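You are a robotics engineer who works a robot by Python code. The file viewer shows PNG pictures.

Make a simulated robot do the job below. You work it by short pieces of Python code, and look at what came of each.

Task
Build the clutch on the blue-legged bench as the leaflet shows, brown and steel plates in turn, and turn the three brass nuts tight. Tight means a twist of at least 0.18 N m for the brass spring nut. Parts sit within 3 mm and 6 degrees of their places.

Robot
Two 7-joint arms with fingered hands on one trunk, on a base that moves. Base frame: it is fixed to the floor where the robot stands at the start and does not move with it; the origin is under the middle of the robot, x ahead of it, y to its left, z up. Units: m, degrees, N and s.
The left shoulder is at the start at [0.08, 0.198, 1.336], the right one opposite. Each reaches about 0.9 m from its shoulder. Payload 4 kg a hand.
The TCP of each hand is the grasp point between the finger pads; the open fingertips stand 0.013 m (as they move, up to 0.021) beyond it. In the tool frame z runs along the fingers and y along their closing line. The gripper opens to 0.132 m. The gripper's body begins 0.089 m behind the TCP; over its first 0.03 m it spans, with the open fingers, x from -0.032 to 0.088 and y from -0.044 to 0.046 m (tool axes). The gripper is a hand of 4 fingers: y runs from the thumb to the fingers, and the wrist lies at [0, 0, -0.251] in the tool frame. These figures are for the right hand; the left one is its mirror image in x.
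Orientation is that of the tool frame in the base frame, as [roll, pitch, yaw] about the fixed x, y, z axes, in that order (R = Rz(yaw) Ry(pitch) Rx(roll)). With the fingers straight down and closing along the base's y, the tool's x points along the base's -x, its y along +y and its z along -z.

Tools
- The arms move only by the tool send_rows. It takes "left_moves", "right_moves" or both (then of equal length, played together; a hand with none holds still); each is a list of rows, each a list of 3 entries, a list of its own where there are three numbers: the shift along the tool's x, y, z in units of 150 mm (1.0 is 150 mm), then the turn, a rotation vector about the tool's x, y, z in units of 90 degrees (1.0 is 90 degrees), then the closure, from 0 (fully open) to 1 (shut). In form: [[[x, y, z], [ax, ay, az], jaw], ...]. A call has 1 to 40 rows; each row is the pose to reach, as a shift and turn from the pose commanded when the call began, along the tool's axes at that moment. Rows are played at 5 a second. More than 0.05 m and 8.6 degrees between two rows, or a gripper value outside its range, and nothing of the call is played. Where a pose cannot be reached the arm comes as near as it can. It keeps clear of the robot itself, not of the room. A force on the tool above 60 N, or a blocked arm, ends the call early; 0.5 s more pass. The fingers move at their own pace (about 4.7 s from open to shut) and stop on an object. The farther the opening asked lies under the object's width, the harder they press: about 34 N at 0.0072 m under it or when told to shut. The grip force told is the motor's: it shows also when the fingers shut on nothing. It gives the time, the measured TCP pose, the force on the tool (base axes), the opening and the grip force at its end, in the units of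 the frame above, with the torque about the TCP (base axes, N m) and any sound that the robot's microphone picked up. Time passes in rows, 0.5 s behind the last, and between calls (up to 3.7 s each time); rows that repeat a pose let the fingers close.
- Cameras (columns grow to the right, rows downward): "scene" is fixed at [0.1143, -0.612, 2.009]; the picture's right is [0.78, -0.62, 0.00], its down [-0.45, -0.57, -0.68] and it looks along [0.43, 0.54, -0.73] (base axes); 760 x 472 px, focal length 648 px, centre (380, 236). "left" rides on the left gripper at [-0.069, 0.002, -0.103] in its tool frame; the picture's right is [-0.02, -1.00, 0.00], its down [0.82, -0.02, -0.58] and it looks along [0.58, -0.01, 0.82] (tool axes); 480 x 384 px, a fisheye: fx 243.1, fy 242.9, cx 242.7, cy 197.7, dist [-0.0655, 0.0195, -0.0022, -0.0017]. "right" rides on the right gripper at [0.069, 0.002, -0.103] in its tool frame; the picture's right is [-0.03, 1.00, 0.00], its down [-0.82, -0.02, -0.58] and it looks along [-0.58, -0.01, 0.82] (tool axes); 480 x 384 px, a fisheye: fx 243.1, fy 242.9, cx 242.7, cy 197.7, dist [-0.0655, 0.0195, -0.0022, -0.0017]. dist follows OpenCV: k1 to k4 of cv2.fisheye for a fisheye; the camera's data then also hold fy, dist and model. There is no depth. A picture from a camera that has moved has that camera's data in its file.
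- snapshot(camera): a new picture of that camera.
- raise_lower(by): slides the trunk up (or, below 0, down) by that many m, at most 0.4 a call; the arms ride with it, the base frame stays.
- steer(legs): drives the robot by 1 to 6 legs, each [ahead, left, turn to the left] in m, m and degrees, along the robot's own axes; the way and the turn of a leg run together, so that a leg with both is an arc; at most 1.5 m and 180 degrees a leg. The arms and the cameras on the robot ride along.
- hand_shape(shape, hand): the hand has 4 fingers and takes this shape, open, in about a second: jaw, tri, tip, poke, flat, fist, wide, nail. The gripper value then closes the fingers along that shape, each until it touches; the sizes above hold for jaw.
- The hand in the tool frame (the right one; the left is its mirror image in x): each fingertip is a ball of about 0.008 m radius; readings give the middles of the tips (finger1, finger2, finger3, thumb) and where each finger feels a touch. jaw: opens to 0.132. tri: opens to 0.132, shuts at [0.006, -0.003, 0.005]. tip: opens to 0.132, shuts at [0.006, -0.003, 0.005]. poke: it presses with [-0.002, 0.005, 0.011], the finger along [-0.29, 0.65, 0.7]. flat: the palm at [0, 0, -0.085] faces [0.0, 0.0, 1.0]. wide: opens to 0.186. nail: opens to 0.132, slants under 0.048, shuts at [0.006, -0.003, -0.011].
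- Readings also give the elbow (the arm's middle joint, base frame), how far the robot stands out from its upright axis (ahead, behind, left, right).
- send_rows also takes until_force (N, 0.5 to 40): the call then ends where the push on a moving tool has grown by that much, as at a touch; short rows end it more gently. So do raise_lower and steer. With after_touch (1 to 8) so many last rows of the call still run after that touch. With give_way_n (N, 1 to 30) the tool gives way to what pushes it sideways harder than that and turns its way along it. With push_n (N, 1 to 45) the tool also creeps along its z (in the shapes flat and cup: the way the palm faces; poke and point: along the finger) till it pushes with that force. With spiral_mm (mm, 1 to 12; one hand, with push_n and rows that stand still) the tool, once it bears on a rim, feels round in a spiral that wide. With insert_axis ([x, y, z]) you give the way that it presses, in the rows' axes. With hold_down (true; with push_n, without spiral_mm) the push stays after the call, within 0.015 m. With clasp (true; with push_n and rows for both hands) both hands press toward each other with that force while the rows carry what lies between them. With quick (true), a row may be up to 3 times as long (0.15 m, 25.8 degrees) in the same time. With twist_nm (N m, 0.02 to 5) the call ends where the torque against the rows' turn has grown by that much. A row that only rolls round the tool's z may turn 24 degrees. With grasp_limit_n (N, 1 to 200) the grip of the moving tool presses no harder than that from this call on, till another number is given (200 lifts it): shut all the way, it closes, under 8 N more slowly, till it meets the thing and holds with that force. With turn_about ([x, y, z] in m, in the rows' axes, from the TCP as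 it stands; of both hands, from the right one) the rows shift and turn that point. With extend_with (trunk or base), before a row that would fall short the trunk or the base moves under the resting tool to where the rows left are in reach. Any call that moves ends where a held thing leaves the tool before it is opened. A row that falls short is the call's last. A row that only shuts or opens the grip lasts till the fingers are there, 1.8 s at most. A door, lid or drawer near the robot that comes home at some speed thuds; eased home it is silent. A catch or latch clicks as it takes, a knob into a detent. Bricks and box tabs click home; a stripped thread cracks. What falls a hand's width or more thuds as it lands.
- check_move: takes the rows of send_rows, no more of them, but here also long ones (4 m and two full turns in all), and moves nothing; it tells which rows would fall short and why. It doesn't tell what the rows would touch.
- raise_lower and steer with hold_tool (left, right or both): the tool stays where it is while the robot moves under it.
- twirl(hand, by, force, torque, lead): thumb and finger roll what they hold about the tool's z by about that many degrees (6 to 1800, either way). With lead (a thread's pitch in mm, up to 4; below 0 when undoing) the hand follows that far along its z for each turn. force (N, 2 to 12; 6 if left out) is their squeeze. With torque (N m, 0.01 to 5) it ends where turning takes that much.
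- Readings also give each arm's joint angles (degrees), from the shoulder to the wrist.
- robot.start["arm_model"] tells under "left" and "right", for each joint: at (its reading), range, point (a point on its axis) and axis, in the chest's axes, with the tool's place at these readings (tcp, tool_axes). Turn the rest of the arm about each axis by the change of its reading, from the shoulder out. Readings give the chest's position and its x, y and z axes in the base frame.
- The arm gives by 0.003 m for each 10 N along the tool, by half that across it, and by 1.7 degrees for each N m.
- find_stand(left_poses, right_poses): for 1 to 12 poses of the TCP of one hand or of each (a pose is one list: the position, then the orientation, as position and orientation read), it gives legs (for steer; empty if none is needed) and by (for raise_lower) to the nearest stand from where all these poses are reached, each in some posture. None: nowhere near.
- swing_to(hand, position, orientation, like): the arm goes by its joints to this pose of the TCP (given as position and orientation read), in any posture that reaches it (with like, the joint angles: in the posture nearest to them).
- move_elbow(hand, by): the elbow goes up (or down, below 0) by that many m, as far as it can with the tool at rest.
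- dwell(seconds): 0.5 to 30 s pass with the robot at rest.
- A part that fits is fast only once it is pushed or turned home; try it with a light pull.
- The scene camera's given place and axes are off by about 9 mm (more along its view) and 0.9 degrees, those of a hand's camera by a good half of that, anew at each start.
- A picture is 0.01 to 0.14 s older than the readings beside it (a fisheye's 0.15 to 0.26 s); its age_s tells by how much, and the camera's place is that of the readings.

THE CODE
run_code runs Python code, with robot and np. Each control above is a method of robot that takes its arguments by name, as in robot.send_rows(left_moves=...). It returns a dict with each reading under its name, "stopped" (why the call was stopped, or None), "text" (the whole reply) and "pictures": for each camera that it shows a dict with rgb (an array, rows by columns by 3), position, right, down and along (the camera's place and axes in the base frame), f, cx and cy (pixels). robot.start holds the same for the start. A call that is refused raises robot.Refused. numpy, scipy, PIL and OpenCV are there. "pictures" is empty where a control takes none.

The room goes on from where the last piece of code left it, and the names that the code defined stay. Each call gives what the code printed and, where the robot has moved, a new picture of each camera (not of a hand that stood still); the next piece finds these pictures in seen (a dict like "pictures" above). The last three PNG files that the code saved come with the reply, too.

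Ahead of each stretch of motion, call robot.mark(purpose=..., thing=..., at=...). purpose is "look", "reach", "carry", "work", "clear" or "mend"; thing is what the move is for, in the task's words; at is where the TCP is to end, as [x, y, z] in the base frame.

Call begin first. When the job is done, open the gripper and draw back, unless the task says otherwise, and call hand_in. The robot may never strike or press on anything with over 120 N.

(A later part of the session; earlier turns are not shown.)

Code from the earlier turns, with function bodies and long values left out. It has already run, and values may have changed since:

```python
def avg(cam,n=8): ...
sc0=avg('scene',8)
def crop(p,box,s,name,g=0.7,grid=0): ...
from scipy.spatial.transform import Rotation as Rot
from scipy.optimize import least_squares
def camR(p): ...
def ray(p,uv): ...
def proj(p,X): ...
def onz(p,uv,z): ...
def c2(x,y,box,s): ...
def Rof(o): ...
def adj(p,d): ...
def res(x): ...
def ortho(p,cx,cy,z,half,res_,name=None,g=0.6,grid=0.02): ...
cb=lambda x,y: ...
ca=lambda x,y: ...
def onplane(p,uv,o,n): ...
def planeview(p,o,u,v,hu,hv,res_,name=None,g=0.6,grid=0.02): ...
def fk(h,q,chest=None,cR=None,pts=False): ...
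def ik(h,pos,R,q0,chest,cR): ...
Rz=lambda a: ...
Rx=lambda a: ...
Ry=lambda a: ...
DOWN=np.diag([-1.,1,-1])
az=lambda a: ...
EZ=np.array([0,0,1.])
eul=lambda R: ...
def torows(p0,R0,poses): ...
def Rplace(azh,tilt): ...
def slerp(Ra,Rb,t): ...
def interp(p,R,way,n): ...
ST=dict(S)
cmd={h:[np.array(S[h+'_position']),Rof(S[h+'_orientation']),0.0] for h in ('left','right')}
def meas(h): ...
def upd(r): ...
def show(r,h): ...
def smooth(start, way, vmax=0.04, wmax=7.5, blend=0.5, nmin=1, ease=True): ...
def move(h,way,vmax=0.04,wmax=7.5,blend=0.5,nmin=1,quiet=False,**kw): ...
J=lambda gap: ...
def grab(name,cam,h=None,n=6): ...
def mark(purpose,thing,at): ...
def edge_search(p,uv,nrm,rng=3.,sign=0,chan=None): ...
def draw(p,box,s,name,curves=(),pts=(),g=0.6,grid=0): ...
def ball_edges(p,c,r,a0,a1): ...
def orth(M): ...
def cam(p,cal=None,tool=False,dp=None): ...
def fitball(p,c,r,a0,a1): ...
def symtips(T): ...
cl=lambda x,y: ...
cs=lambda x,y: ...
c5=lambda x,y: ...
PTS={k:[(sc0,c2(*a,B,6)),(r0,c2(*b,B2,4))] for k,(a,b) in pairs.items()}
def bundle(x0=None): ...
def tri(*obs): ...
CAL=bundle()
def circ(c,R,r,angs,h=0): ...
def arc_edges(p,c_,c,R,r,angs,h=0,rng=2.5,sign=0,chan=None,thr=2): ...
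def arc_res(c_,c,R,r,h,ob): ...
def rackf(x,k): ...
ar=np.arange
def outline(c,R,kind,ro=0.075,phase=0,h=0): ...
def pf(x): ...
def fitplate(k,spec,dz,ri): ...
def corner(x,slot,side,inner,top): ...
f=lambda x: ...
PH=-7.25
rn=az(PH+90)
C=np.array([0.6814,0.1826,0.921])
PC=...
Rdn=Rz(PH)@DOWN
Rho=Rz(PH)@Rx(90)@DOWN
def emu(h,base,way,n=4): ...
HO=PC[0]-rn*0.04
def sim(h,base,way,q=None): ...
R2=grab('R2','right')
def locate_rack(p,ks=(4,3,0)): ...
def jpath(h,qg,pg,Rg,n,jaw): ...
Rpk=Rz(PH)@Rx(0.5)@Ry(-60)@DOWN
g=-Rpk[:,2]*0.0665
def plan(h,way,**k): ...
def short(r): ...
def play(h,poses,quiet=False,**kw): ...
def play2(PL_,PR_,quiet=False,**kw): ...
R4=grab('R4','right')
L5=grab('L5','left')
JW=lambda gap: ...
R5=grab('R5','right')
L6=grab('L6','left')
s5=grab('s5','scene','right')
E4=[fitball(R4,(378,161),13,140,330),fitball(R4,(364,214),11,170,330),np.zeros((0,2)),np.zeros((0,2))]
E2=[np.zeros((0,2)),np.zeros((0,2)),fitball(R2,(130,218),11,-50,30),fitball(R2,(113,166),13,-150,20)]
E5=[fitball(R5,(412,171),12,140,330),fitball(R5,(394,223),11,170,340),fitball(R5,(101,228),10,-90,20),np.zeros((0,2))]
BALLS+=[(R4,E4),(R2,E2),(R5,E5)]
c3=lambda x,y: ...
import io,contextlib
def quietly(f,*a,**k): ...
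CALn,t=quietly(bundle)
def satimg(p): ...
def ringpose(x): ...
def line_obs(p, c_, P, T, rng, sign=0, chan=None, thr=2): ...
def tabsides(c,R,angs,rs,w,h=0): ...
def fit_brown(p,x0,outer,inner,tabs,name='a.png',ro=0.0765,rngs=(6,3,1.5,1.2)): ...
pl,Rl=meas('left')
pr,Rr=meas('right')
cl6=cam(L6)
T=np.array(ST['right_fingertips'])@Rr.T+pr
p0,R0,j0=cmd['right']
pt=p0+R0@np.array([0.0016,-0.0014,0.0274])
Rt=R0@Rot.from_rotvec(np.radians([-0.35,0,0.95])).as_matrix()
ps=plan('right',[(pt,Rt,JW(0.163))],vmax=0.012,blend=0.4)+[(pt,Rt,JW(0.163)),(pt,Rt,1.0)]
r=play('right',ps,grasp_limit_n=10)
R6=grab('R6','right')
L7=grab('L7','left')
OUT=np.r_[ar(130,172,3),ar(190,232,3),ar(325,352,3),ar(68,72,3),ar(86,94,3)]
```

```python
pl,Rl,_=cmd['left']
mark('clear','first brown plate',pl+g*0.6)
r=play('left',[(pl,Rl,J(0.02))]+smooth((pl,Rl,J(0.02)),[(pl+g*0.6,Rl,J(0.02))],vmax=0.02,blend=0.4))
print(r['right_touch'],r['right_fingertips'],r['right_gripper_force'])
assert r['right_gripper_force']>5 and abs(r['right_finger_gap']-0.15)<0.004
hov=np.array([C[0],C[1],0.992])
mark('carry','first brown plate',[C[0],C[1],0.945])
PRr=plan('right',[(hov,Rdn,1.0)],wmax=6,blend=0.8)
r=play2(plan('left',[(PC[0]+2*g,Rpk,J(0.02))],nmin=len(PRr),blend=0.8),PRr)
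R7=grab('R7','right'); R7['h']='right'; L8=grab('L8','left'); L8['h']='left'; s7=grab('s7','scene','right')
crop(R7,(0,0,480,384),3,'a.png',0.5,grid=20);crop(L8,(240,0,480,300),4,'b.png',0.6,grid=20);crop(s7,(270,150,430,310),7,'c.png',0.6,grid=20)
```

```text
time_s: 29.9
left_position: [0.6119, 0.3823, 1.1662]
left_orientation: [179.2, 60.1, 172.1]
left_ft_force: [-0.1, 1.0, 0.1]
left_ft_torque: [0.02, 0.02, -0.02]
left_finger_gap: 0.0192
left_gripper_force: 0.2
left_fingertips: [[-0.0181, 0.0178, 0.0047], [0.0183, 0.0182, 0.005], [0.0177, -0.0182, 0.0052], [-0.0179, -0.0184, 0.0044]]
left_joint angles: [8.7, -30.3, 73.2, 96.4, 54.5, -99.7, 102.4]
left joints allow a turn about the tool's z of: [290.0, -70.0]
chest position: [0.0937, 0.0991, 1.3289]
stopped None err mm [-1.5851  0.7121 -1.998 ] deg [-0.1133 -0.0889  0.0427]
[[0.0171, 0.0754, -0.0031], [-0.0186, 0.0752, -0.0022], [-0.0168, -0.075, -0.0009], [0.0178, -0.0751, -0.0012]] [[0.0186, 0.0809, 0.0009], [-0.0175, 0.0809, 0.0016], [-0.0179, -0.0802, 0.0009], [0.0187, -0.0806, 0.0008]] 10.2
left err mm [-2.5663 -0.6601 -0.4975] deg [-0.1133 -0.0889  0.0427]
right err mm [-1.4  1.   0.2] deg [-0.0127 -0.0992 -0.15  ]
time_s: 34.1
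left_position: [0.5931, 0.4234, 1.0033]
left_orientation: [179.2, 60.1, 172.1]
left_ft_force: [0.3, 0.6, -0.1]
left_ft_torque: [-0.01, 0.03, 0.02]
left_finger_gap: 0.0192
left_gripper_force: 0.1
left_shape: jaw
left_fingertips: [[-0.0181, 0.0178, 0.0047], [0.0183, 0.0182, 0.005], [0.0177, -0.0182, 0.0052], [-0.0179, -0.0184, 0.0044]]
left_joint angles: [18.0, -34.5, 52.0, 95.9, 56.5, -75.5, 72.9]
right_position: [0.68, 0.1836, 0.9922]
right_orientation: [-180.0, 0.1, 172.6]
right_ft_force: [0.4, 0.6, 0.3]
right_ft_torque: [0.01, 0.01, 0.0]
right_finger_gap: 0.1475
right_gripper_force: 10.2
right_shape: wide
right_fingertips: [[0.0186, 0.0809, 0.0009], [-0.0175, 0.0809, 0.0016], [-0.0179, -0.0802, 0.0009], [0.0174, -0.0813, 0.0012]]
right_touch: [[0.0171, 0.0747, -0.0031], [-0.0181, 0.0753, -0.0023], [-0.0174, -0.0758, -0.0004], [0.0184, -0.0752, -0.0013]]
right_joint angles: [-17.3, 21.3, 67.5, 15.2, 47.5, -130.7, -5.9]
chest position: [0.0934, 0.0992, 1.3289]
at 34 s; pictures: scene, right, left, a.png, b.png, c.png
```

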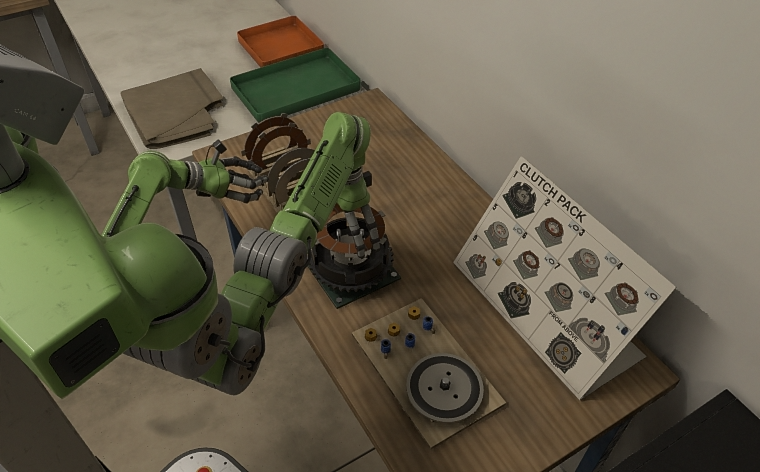

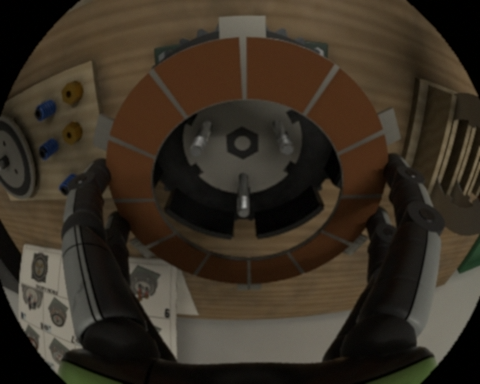

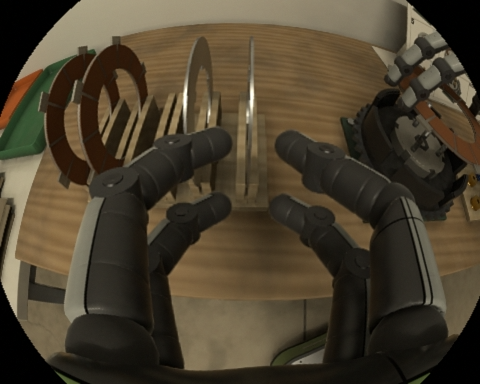

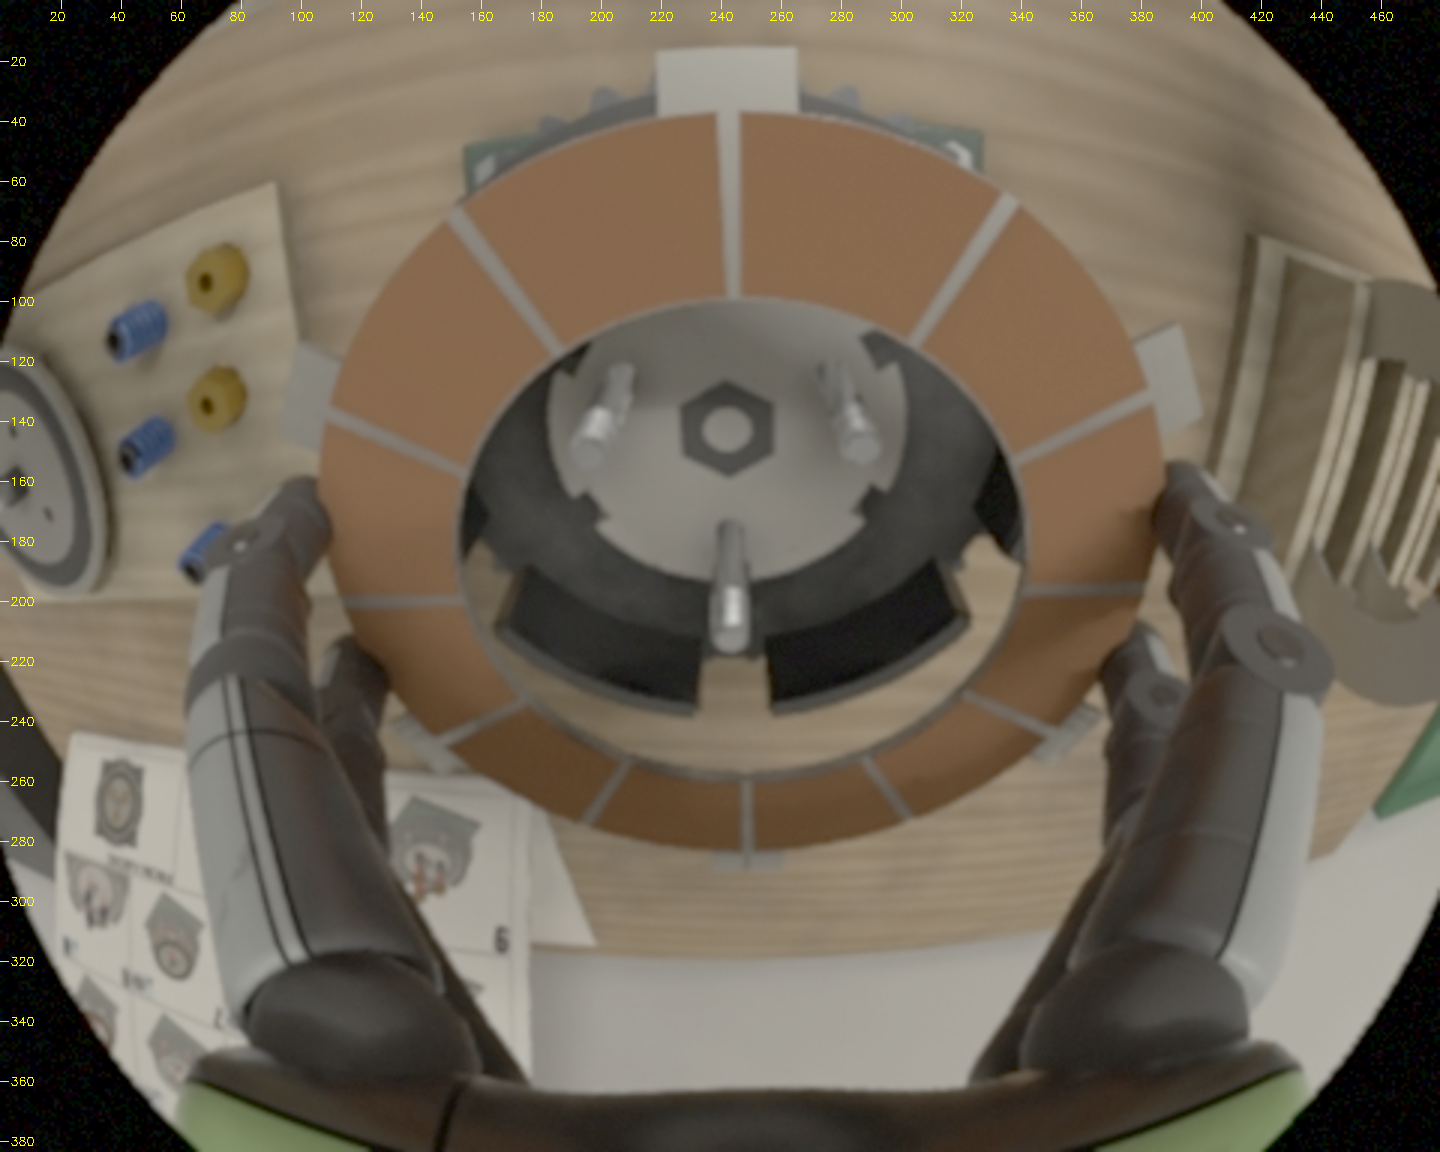

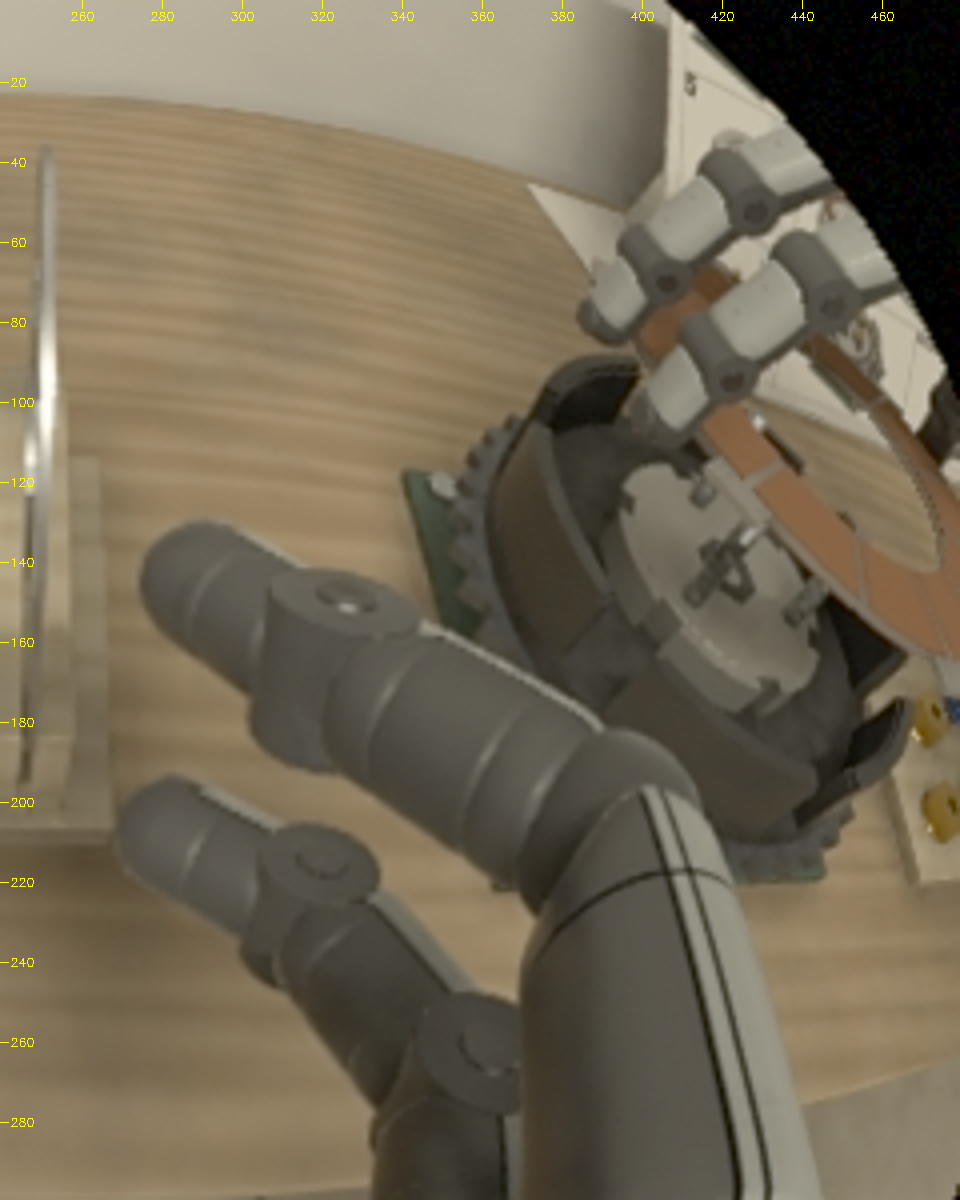

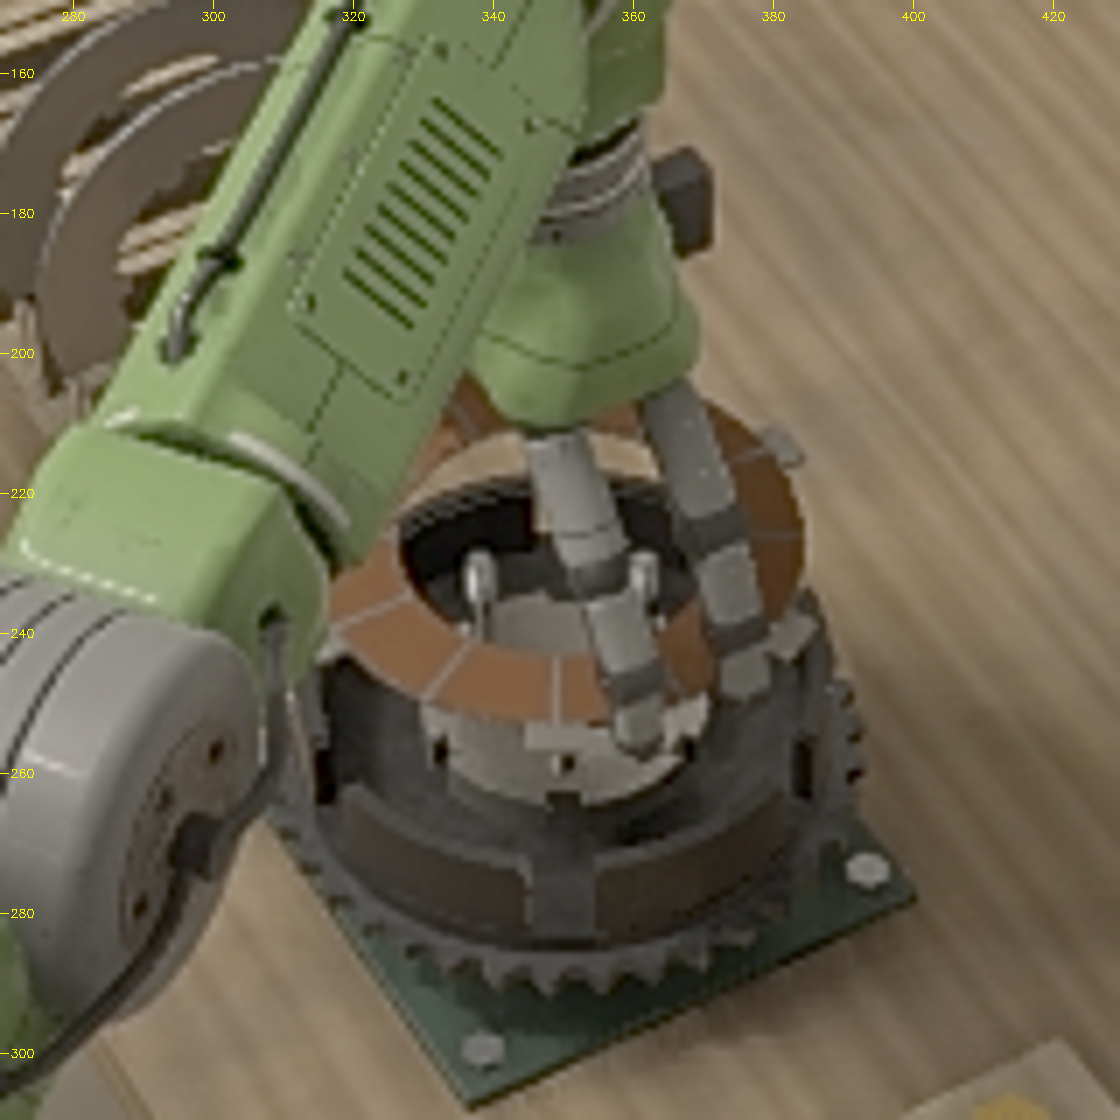

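```python
R7=grab('R7','right',n=16); R7['h']='right'
def groove_obs(p,c_,c,R,angs,rs,rg):
    P=[];D=[];T=[]
    for a in angs:
        e=circ(0*c,R,1,a)[0]; t=circ(0*c,R,1,a+90)[0]
        for r in rs: P.append(c+e*r);D.append(e);T.append(t)
    P,D,T=map(np.array,(P,D,T))
    k1,e1,n=line_obs(p,c_,(P+T*0.0015,D),T,rg,1); k2,e2,_=line_obs(p,c_,(P-T*0.0015,D),-T,rg,1)
    return k1&k2,(e1+e2)/2,n
def fit_brown2(p,x0,outer,inner,grooves,name='a.png',ro=0.0765,rngs=(5,3,1.5,1.2),c_=None,level=False):
    c_=c_ or cam(p,tool=True); x=np.r_[x0,0.05]; q=satimg(p); rs=[0.055,0.063,0.071]
    for rg in rngs:
        c,R=ringpose(x)
        o1=arc_edges(q,c_,c,R,ro,outer,0,rg,-1,thr=1); o2=arc_edges(q,c_,c,R,x[6],inner,0,rg,1,thr=1)
        k,e,n=groove_obs(q,c_,c,R,grooves,rs,rg)
        def f(x):
            c,R=ringpose(x); P=np.concatenate([[circ(c,R,r,a)[0] for r in rs] for a in grooves])
            return np.r_[arc_res(c_,c,R,ro,0,o1),arc_res(c_,c,R,x[6],0,o2),((proj(c_,P)-e)*n).sum(1)[k]*1.5]
        s=least_squares(f,x,loss='soft_l1',f_scale=0.3,x_scale=0.001); x=s.x
    print('face centre mm',x[:3]*1e3,'rot deg',np.degrees(x[3:6]),'ri',x[6:]*1e3,'rms',np.std(s.fun))
    if name: draw(p,(60,0,440,330),3.5,name,curves=[proj(c_,q) for q in outline(*ringpose(x),'b',ro)],pts=[o1[1],o2[1],e[k]])
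    return x
SEG=np.concatenate([a+ar(6,25,3) for a in ar(0,360,30)])
OUT=SEG[((SEG<68)|((SEG>112)&(SEG<248))|(SEG>292))]
xb=fit_brown2(R7,[0.001,0,-0.003,0,0,0],OUT,SEG,ar(0,360,30),ro=0.076)
_=fit_brown2(R5,[0.001,0,0.022,0,0,0],SEG[SEG>60],SEG[(SEG<240)|(SEG>310)],ar(90,360,30),name=None,ro=0.076)
crop(R7,(145,90,350,265),7,'b.png',0.45,grid=10)
```

```text
face centre mm [ 1.4844  0.5329 -2.4442] rot deg [-0.4372  1.4933 -0.1572] ri [49.8777] rms 0.24052774377490704
face centre mm [ 1.497  -1.3477 22.6661] rot deg [-0.1123  0.4596  1.0714] ri [50.5097] rms 0.3835642105934576
at 34 s; pictures: a.png, b.png
```

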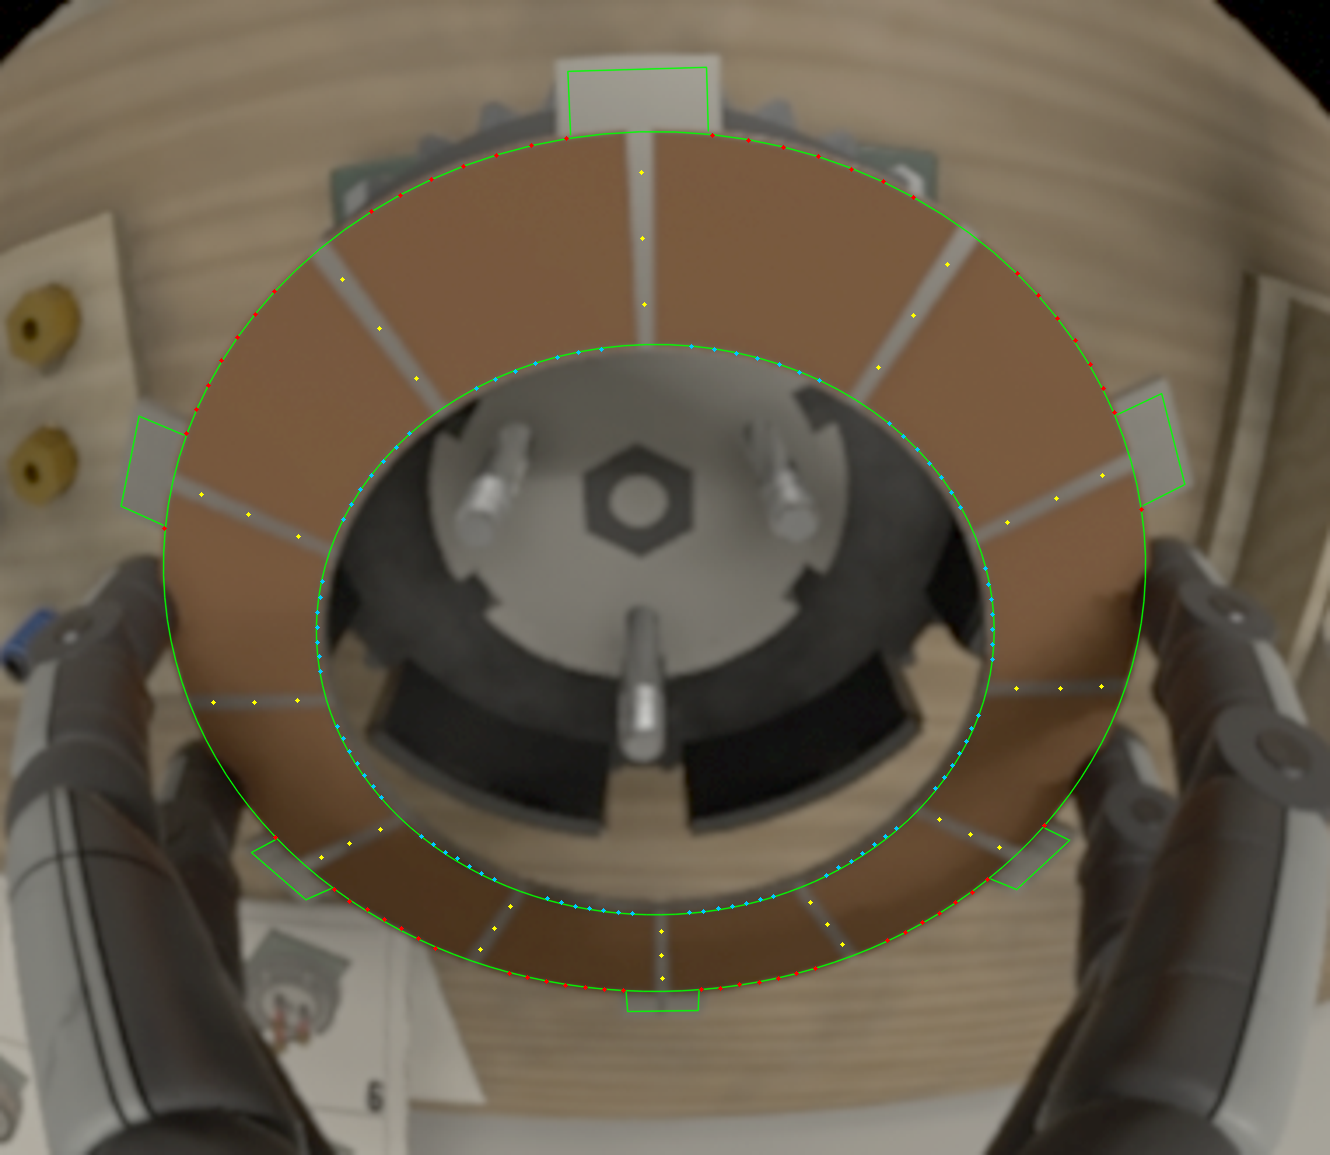

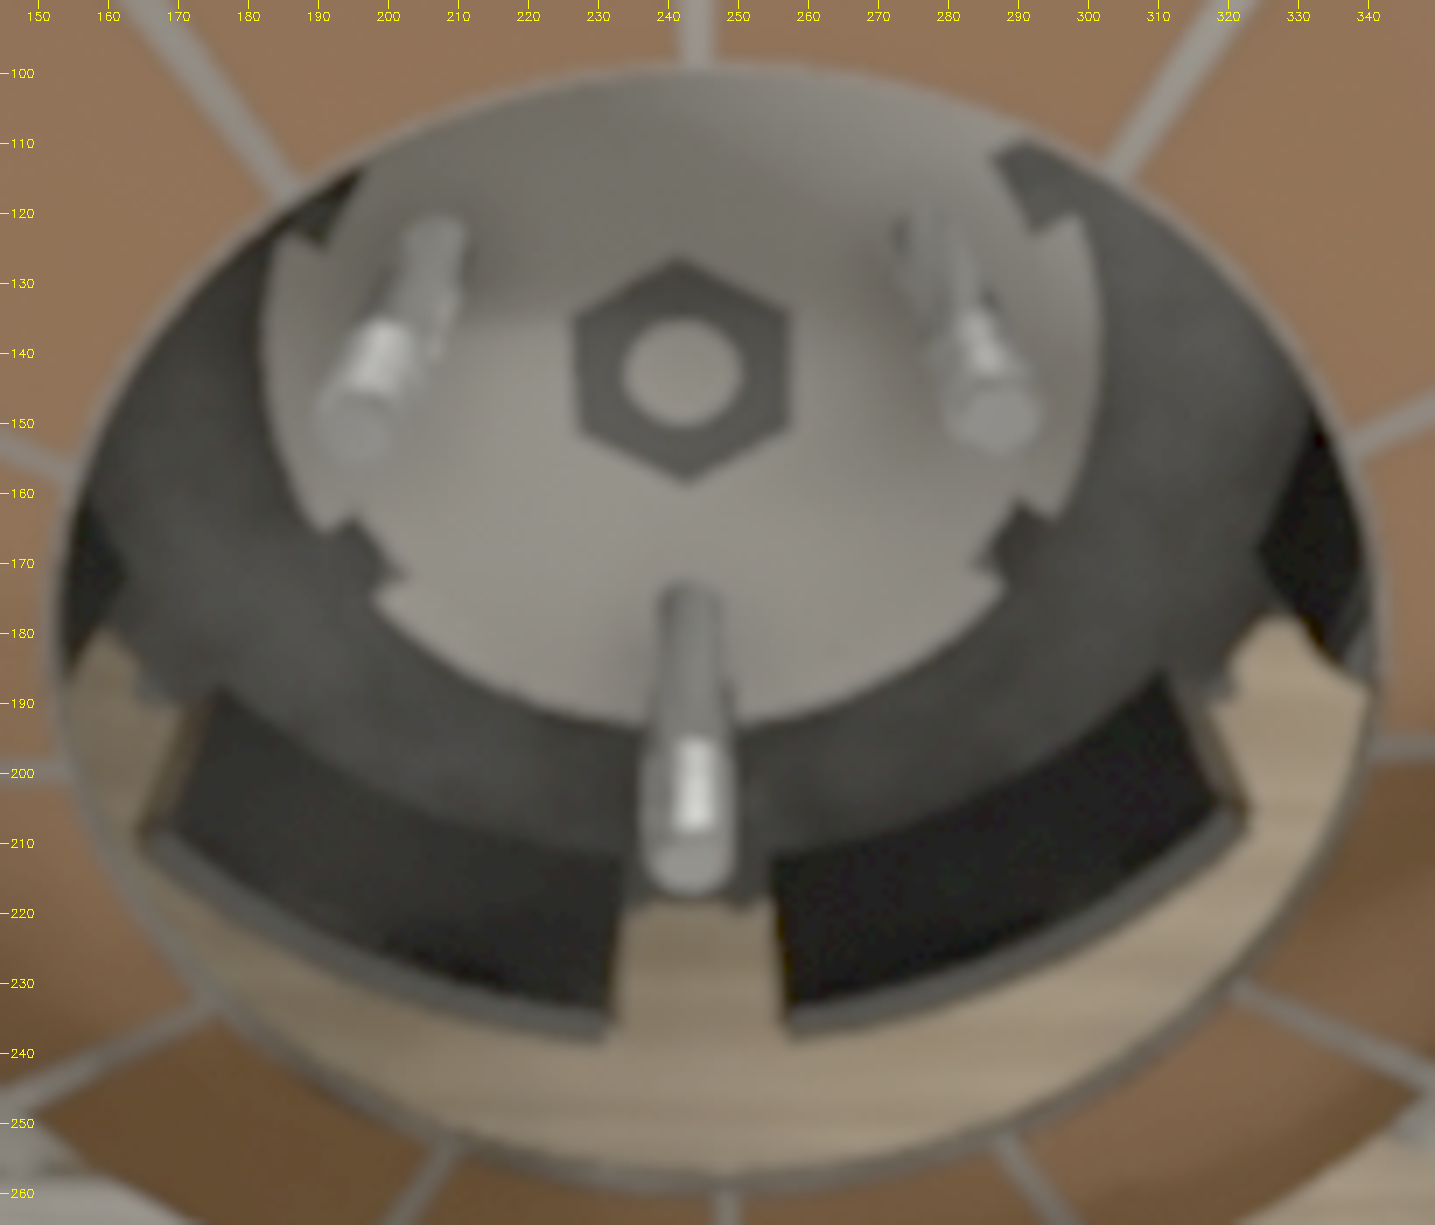

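```python
DN=['rh','hf','ht','rin','rout','ws','wn','rnb','rc','hex']
DIM=dict(rh=0.0468,hf=-0.016,ht=0.014,rin=0.080,rout=0.086,ws=0.0105,wn=0.0058,rnb=0.041,rc=0.0065,hex=0.012)
def bsamples(kind,angs,d):
    P=[];D=[];T=[]
    for a in angs:
        e=az(a);t=az(a+90)
        if kind=='hub': P+=[e*d['rh']];D+=[t];T+=[e]
        elif kind=='cen': P+=[e*d['rc']];D+=[t];T+=[e]
        elif kind=='hex':
            for s in(-.003,0,.003): P+=[e*d['hex']+t*s];D+=[t];T+=[e]
        elif kind=='foot': P+=[e*d['rin']+EZ*d['hf']];D+=[t];T+=[e]
        elif kind=='tin': P+=[e*d['rin']+EZ*d['ht']];D+=[t];T+=[e]
        elif kind=='tout': P+=[e*d['rout']+EZ*d['ht']];D+=[t];T+=[e]
        elif kind=='nb':
            for s in(-.002,.002): P+=[e*d['rnb']+t*s];D+=[t];T+=[e]
        elif kind=='ns':
            for s in(-1,1):
                for r in (0.0435,0.0445): P+=[e*r+t*s*d['wn']];D+=[e];T+=[t*s]
        elif kind=='slot':
            for s in(-1,1):
                for h in (-0.003,0.001,0.005,0.009): P+=[e*np.sqrt(d['rin']**2-d['ws']**2)+t*s*d['ws']+EZ*h];D+=[EZ];T+=[t*s]
    return np.array(P),np.array(D),np.array(T)
def bworld(x,kind,angs,d):
    R=Rz(x[3]); P,D,T=bsamples(kind,angs,d); return P@R.T+x[:3],D@R.T,T@R.T
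def segs(L,lo=11,hi=50,st=3): return np.concatenate([a+ar(lo,hi,st) for a in L])
VTOP=[('hub',segs([-120,-60,0,60]),-1),('cen',ar(0,360,20),-1),('hex',ar(30,360,60),1),('foot',segs([-60,0]),-1),('tin',segs([-60,0]),1),('tout',segs([-60,0]),1),('nb',[-60,60],-1),('ns',[-60,60],1),('slot',[0],-1)]
VSC=[('hub',segs(ar(0,360,60),st=6),-1),('tout',segs([0,60]),1),('foot',segs([0,60],st=6),-1),('tin',segs([180,240]),1),('tout',segs([180,240]),-1),('slot',[60],-1),('ns',[240],1)]
def bobs(p,c_,x,view,d,rg):
    O=[]
    for kind,an,sg in view:
        P,D,T=bworld(x,kind,an,d); O.append(line_obs(p,c_,(P,D),T,rg,sg,thr=1.0))
    return O
def bres(c_,x,view,d,O): return np.concatenate([((proj(c_,bworld(x,kind,an,d)[0])-e)*n).sum(1)[k] for (kind,an,sg),(k,e,n) in zip(view,O)])
def fit_basket(p,x0,view=VTOP,free=(),name=None,rngs=(4,2.5,1.5,1.2),zprior=None,c_=None,box=(110,60,380,310),sc=5):
    c_=c_ or cam(p); x=np.r_[x0,[DIM[k] for k in free]]; mk=lambda x:{**DIM,**dict(zip(free,x[4:]))}
    for rg in rngs:
        O=bobs(p,c_,x,view,mk(x),rg)
        s=least_squares(lambda x:np.r_[bres(c_,x,view,mk(x),O),(x[2]-x0[2])/(zprior or 1)],x,loss='soft_l1',f_scale=0.3,x_scale=[.001]*3+[1]+[.001]*len(free)); x=s.x
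    print('basket',x[:4],{k:round(v*1e3,2) for k,v in zip(free,x[4:])},'rms %.2f'%np.std(s.fun),len(s.fun))
    if name: draw(p,box,sc,name,pts=[np.concatenate([e[k] for k,e,n in O]),np.concatenate([proj(c_,bworld(x,kind,an,mk(x))[0]) for kind,an,sg in view])],g=0.45)
    return x[:4],mk(x)
xs,ds=fit_basket(sc0,np.r_[C,PH],VSC,('rh','hf','ht','rin','rout','ws','wn'),'b.png',(1.5,1.2,1),1e-5,box=(295,210,410,315),sc=10)
x7,d7=fit_basket(R7,np.r_[C,PH],VTOP,DN,'a.png',zprior=1e-5)
print(R7['tp'],eul(R7['tR']))
```

```text
basket [ 0.6797  0.1816  0.921  -7.5991] {'rh': np.float64(46.54), 'hf': np.float64(-16.24), 'ht': np.float64(15.88), 'rin': np.float64(80.28), 'rout': np.float64(86.49), 'ws': np.float64(10.09), 'wn': np.float64(5.22)} rms 0.15 143
basket [ 0.6786  0.1812  0.921  -7.5256] {'rh': np.float64(46.3), 'hf': np.float64(-15.91), 'ht': np.float64(16.77), 'rin': np.float64(79.67), 'rout': np.float64(85.74), 'ws': np.float64(10.01), 'wn': np.float64(5.07), 'rnb': np.float64(40.76), 'rc': np.float64(6.06), 'hex': np.float64(11.95)} rms 0.15 187
[0.68   0.1836 0.9922] [180.    0.1 172.6]
at 34 s; pictures: b.png, a.png
```

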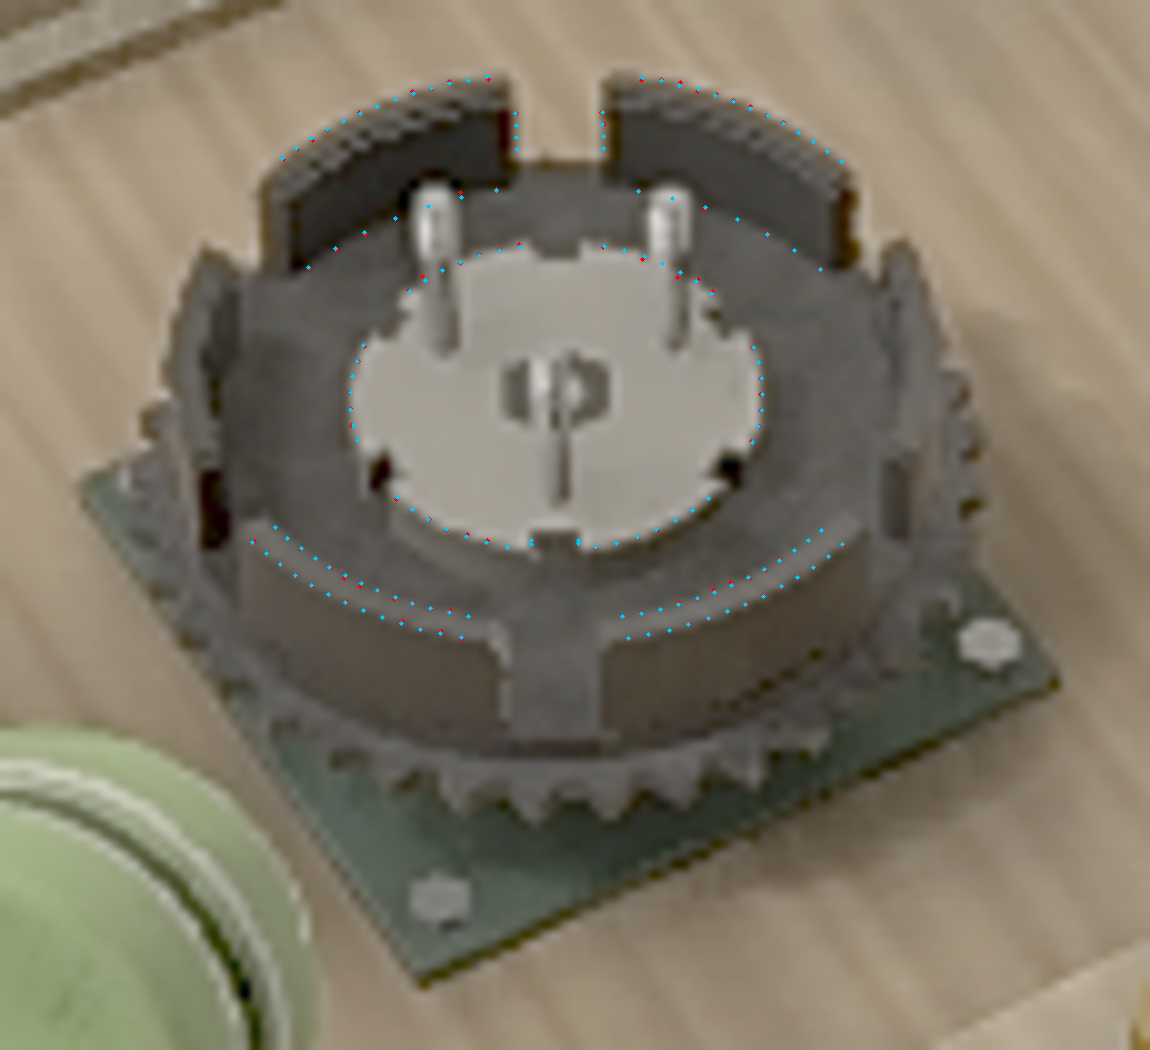

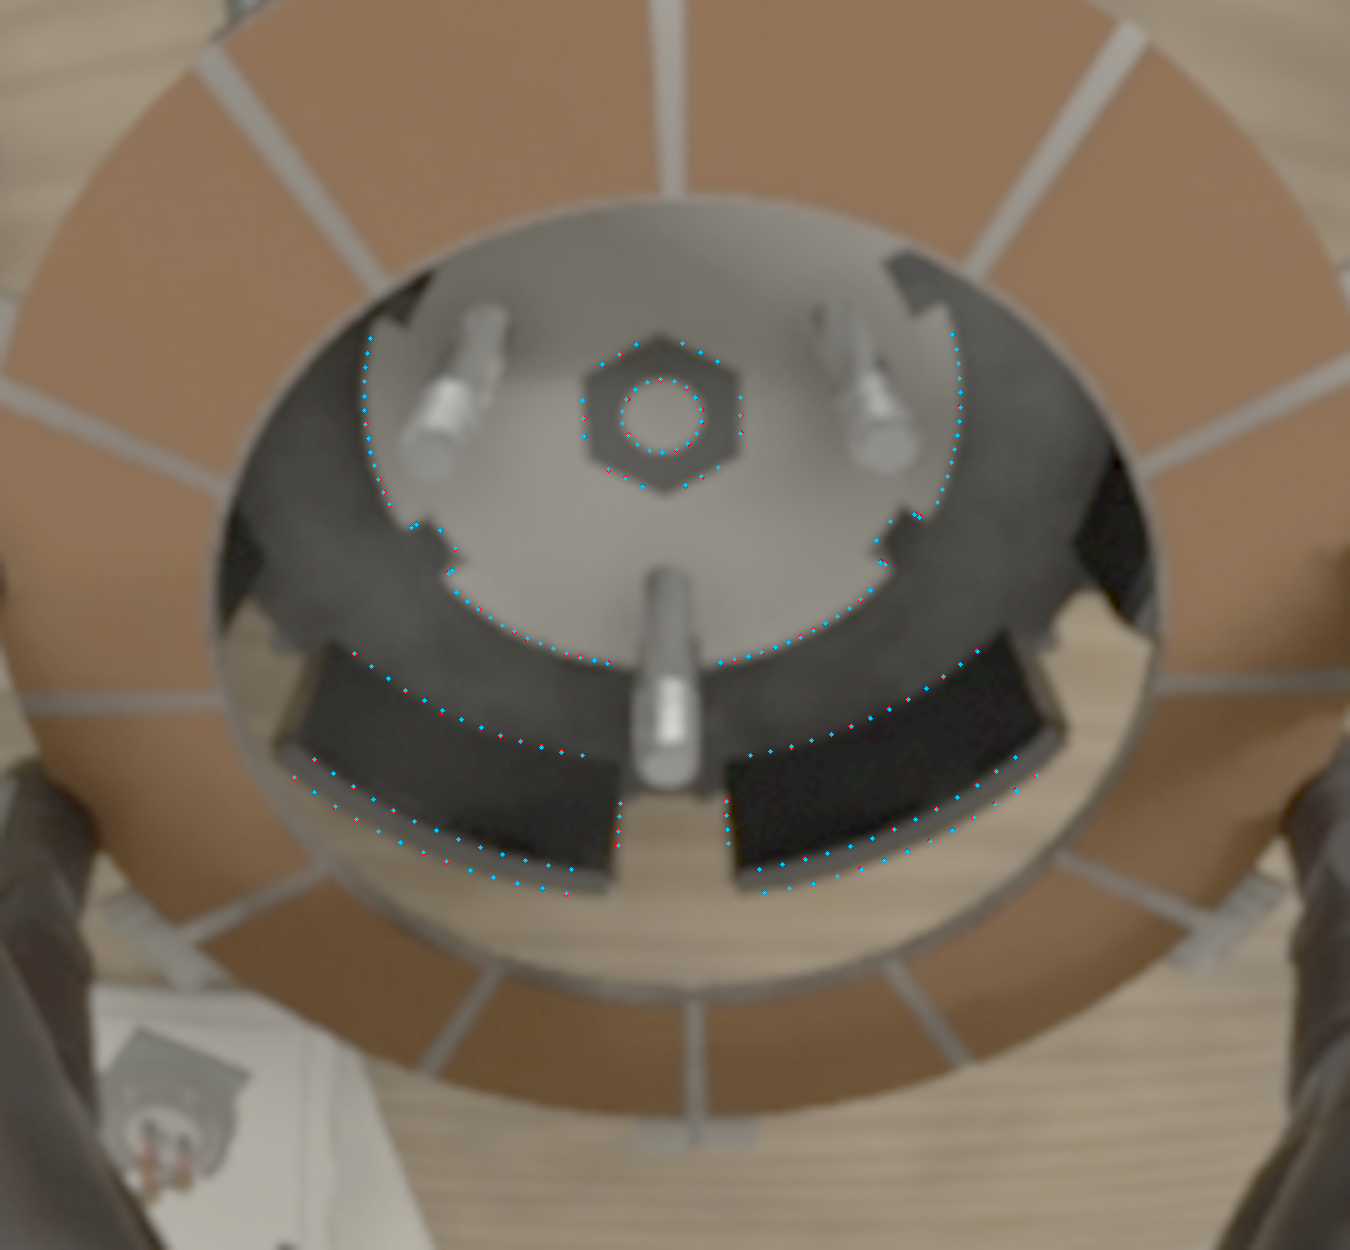

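```python
DIM.update(rh=0.04635,hf=-0.016,ht=0.0166,rin=0.0798,rout=0.0859,ws=0.01003,wn=0.0051,rnb=0.0408,rc=0.00607,hex=0.01197)
def tobasket(c_,x):
    q=dict(c_); R=Rz(x[3]).T; q['position']=R@(c_['position']-x[:3])
    for k in('right','down','along'): q[k]=R@c_[k]
    return q
cSB=tobasket(cam(sc0),xs)
def toolB(p,x): R=Rz(x[3]).T; return R@(p['tp']-x[:3]),R@p['tR']
def joint_brown(p,x,s,sc_out,sc_in,sc_gr,xt,name='b.png'):
    cR_=tobasket(cam(p),x); tp,tR=toolB(p,x); q=satimg(p); qs=satimg(s); rs=[0.055,0.063,0.071]
    def W(y): c,R=ringpose(y); return tp+tR@c,tR@R
    y=np.r_[xt[:7],0.076]
    for rg in (2,1.5,1.2):
        c,R=W(y); O=[]
        for im,c_,o,i,gr in((q,cR_,OUT,SEG,ar(0,360,30)),(qs,cSB,sc_out,sc_in,sc_gr)):
            O.append((c_,gr,arc_edges(im,c_,c,R,y[7],o,0,rg,-1,thr=1),arc_edges(im,c_,c,R,y[6],i,0,rg,1,thr=1),groove_obs(im,c_,c,R,gr,rs,rg)))
        def f(y):
            c,R=W(y); out=[]
            for c_,gr,o1,o2,(k,e,n) in O:
                P=np.concatenate([[circ(c,R,r,a)[0] for r in rs] for a in gr])
                out+=[arc_res(c_,c,R,y[7],0,o1),arc_res(c_,c,R,y[6],0,o2),((proj(c_,P)-e)*n).sum(1)[k]]
            return np.concatenate(out)
        so=least_squares(f,y,loss='soft_l1',f_scale=0.3,x_scale=0.001); y=so.x
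    c,R=W(y); print('tool',y[:3]*1e3,np.degrees(y[3:6]),'ri,ro',y[6:]*1e3,'rms',np.std(so.fun),'\n in basket frame',c*1e3,Rot.from_matrix(R@DOWN).as_rotvec(degrees=True))
    draw(s,(300,190,410,300),10,name,curves=[proj(cSB,q) for q in outline(c,R,'b',y[7])],pts=[O[1][2][1],O[1][3][1],O[1][4][1]])
    return y,c,R
x7,_=fit_basket(R7,x7)
y,c,R=joint_brown(R7,x7,s7,np.r_[ar(158,172,3),ar(190,228,3),ar(308,350,3)],np.r_[ar(170,215,3),ar(290,380,3)],[180,210,300,330],xb)
```

```text
basket [ 0.6786  0.1812  0.9209 -7.5079] {} rms 0.16 187
tool [ 0.215   0.5131 -0.5669] [-0.4677  1.4705 -0.1631] ri,ro [50.8004 77.407 ] rms 0.2492757480560748 
 in basket frame [ 0.8577  3.1081 71.8432] [0.4683 1.3702 0.2714]
at 34 s; pictures: b.png
```

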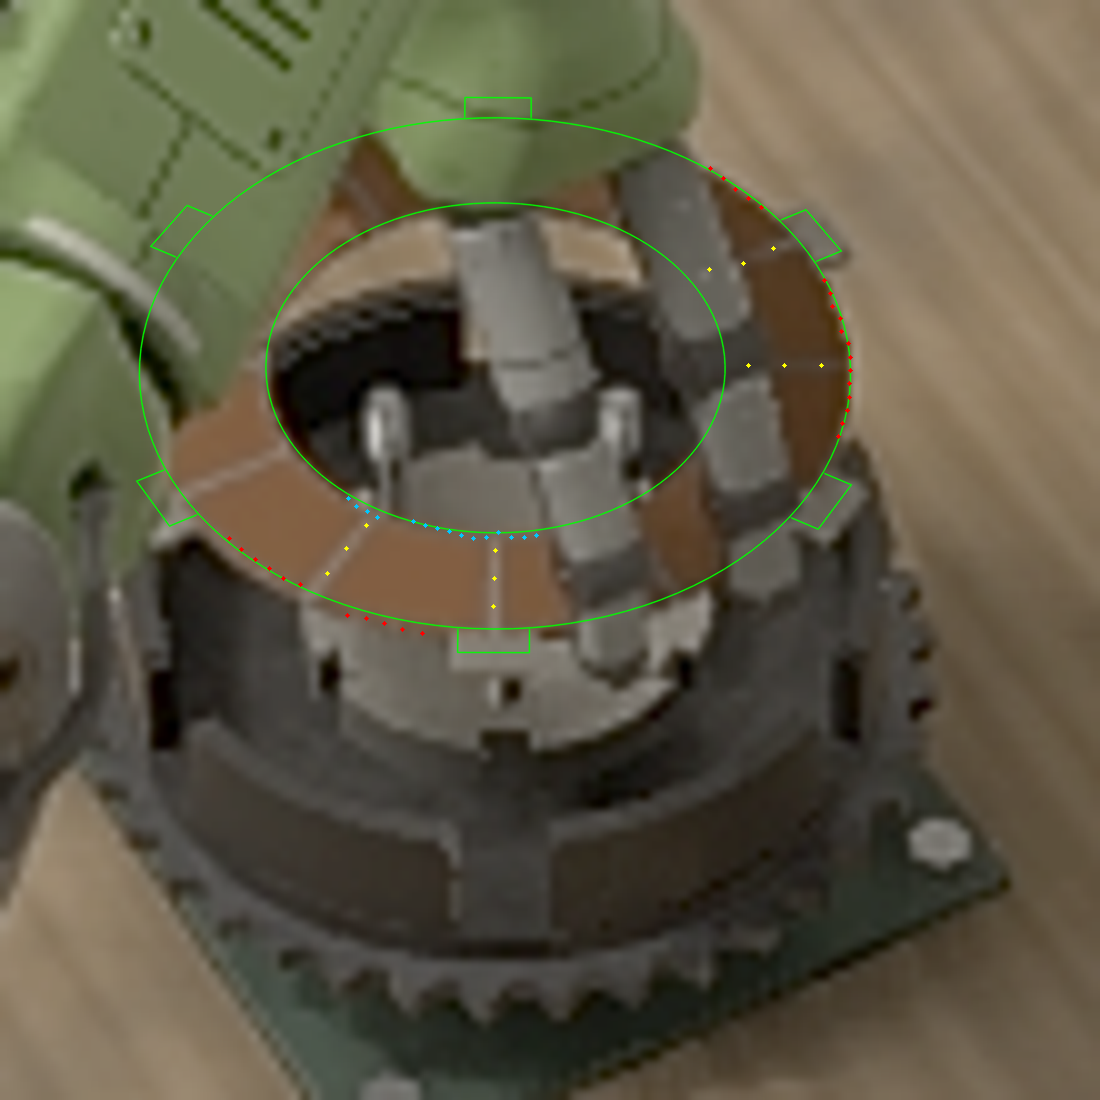

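```python
def servo_target(h,p,x,c,R,cgoal,Rgoal):
    # object at (c,R) in the basket frame goes to (cgoal,Rgoal); gives the new commanded tool pose
    tp,tR=toolB(p,x); dR=Rgoal@R.T; tp2=np.array(cgoal)+dR@(tp-c); tR2=dR@tR
    p0,R0=p['cmd']; return p0+R0@(tR.T@(tp2-tp)),R0@(tR.T@tR2)
pt,Rt=servo_target('right',R7,x7,c,R,[0,0,0.029],DOWN); print(pt,eul(Rt))
mark('carry','first brown plate',pt)
r=move('right',[(pt,Rt,1.0)],vmax=0.01,blend=0.4,until_force=5)
R8=grab('R8','right',n=12); R8['h']='right'; L9=grab('L9','left'); L9['h']='left'; s8=grab('s8','scene','right')
VLOW=[('hub',segs([-120,-60,0,60,120,180]),-1),('cen',ar(0,360,20),-1),('hex',ar(30,360,60),1),('foot',segs([-60,0]),-1),('nb',[-60,60,120,-120],-1),('ns',[-60,60,120,-120],1)]
x8,_=fit_basket(R8,x7,VLOW,name='a.png',box=(90,0,400,310),sc=4)
y8,c,R=joint_brown(R8,x8,s8,np.r_[ar(158,172,3),ar(190,228,3),ar(308,350,3)],np.r_[ar(170,215,3),ar(290,380,3)],[180,210,240,330,0],y)
crop(L9,(330,60,480,230),7,'c.png',0.55,grid=20)
```

```text
[0.6801 0.1796 0.9492] [-179.5317    1.3704  172.485 ]
time_s: 36.3
right_position: [0.6795, 0.1821, 0.9514]
right_orientation: [-179.4, 1.5, 172.5]
right_ft_force: [0.2, 0.4, 0.8]
right_ft_torque: [-0.01, 0.02, -0.04]
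right_finger_gap: 0.1488
right_gripper_force: 9.9
right_fingertips: [[0.0186, 0.0809, 0.0009], [-0.0175, 0.0809, 0.0016], [-0.0179, -0.0802, 0.0009], [0.0191, -0.0811, 0.0013]]
right_touch: [[0.0166, 0.0754, -0.0034], [-0.0175, 0.0749, -0.0024], [-0.017, -0.075, -0.0009], [0.0182, -0.0751, -0.0008]]
right_joint angles: [-17.7, 17.8, 63.8, 19.4, 42.2, -124.5, -9.7]
right joints allow a turn about the tool's z of: [180.0, -180.0]
chest position: [0.0949, 0.099, 1.3283]
stopped None err mm [-0.5873  2.4702  2.2321] deg [-0.1475 -0.1112  0.0117]
basket [ 0.6805  0.183   0.92   -7.5812] {} rms 0.27 125
tool [ 0.8352  0.5445 -1.4756] [-0.4183  1.5082 -0.1038] ri,ro [50.3944 76.8218] rms 0.3288892182088763 
 in basket frame [-1.7173 -0.4936 32.8832] [-0.1816  0.0082  0.1748]
at 36 s; pictures: scene, right, a.png, b.png, c.png
```

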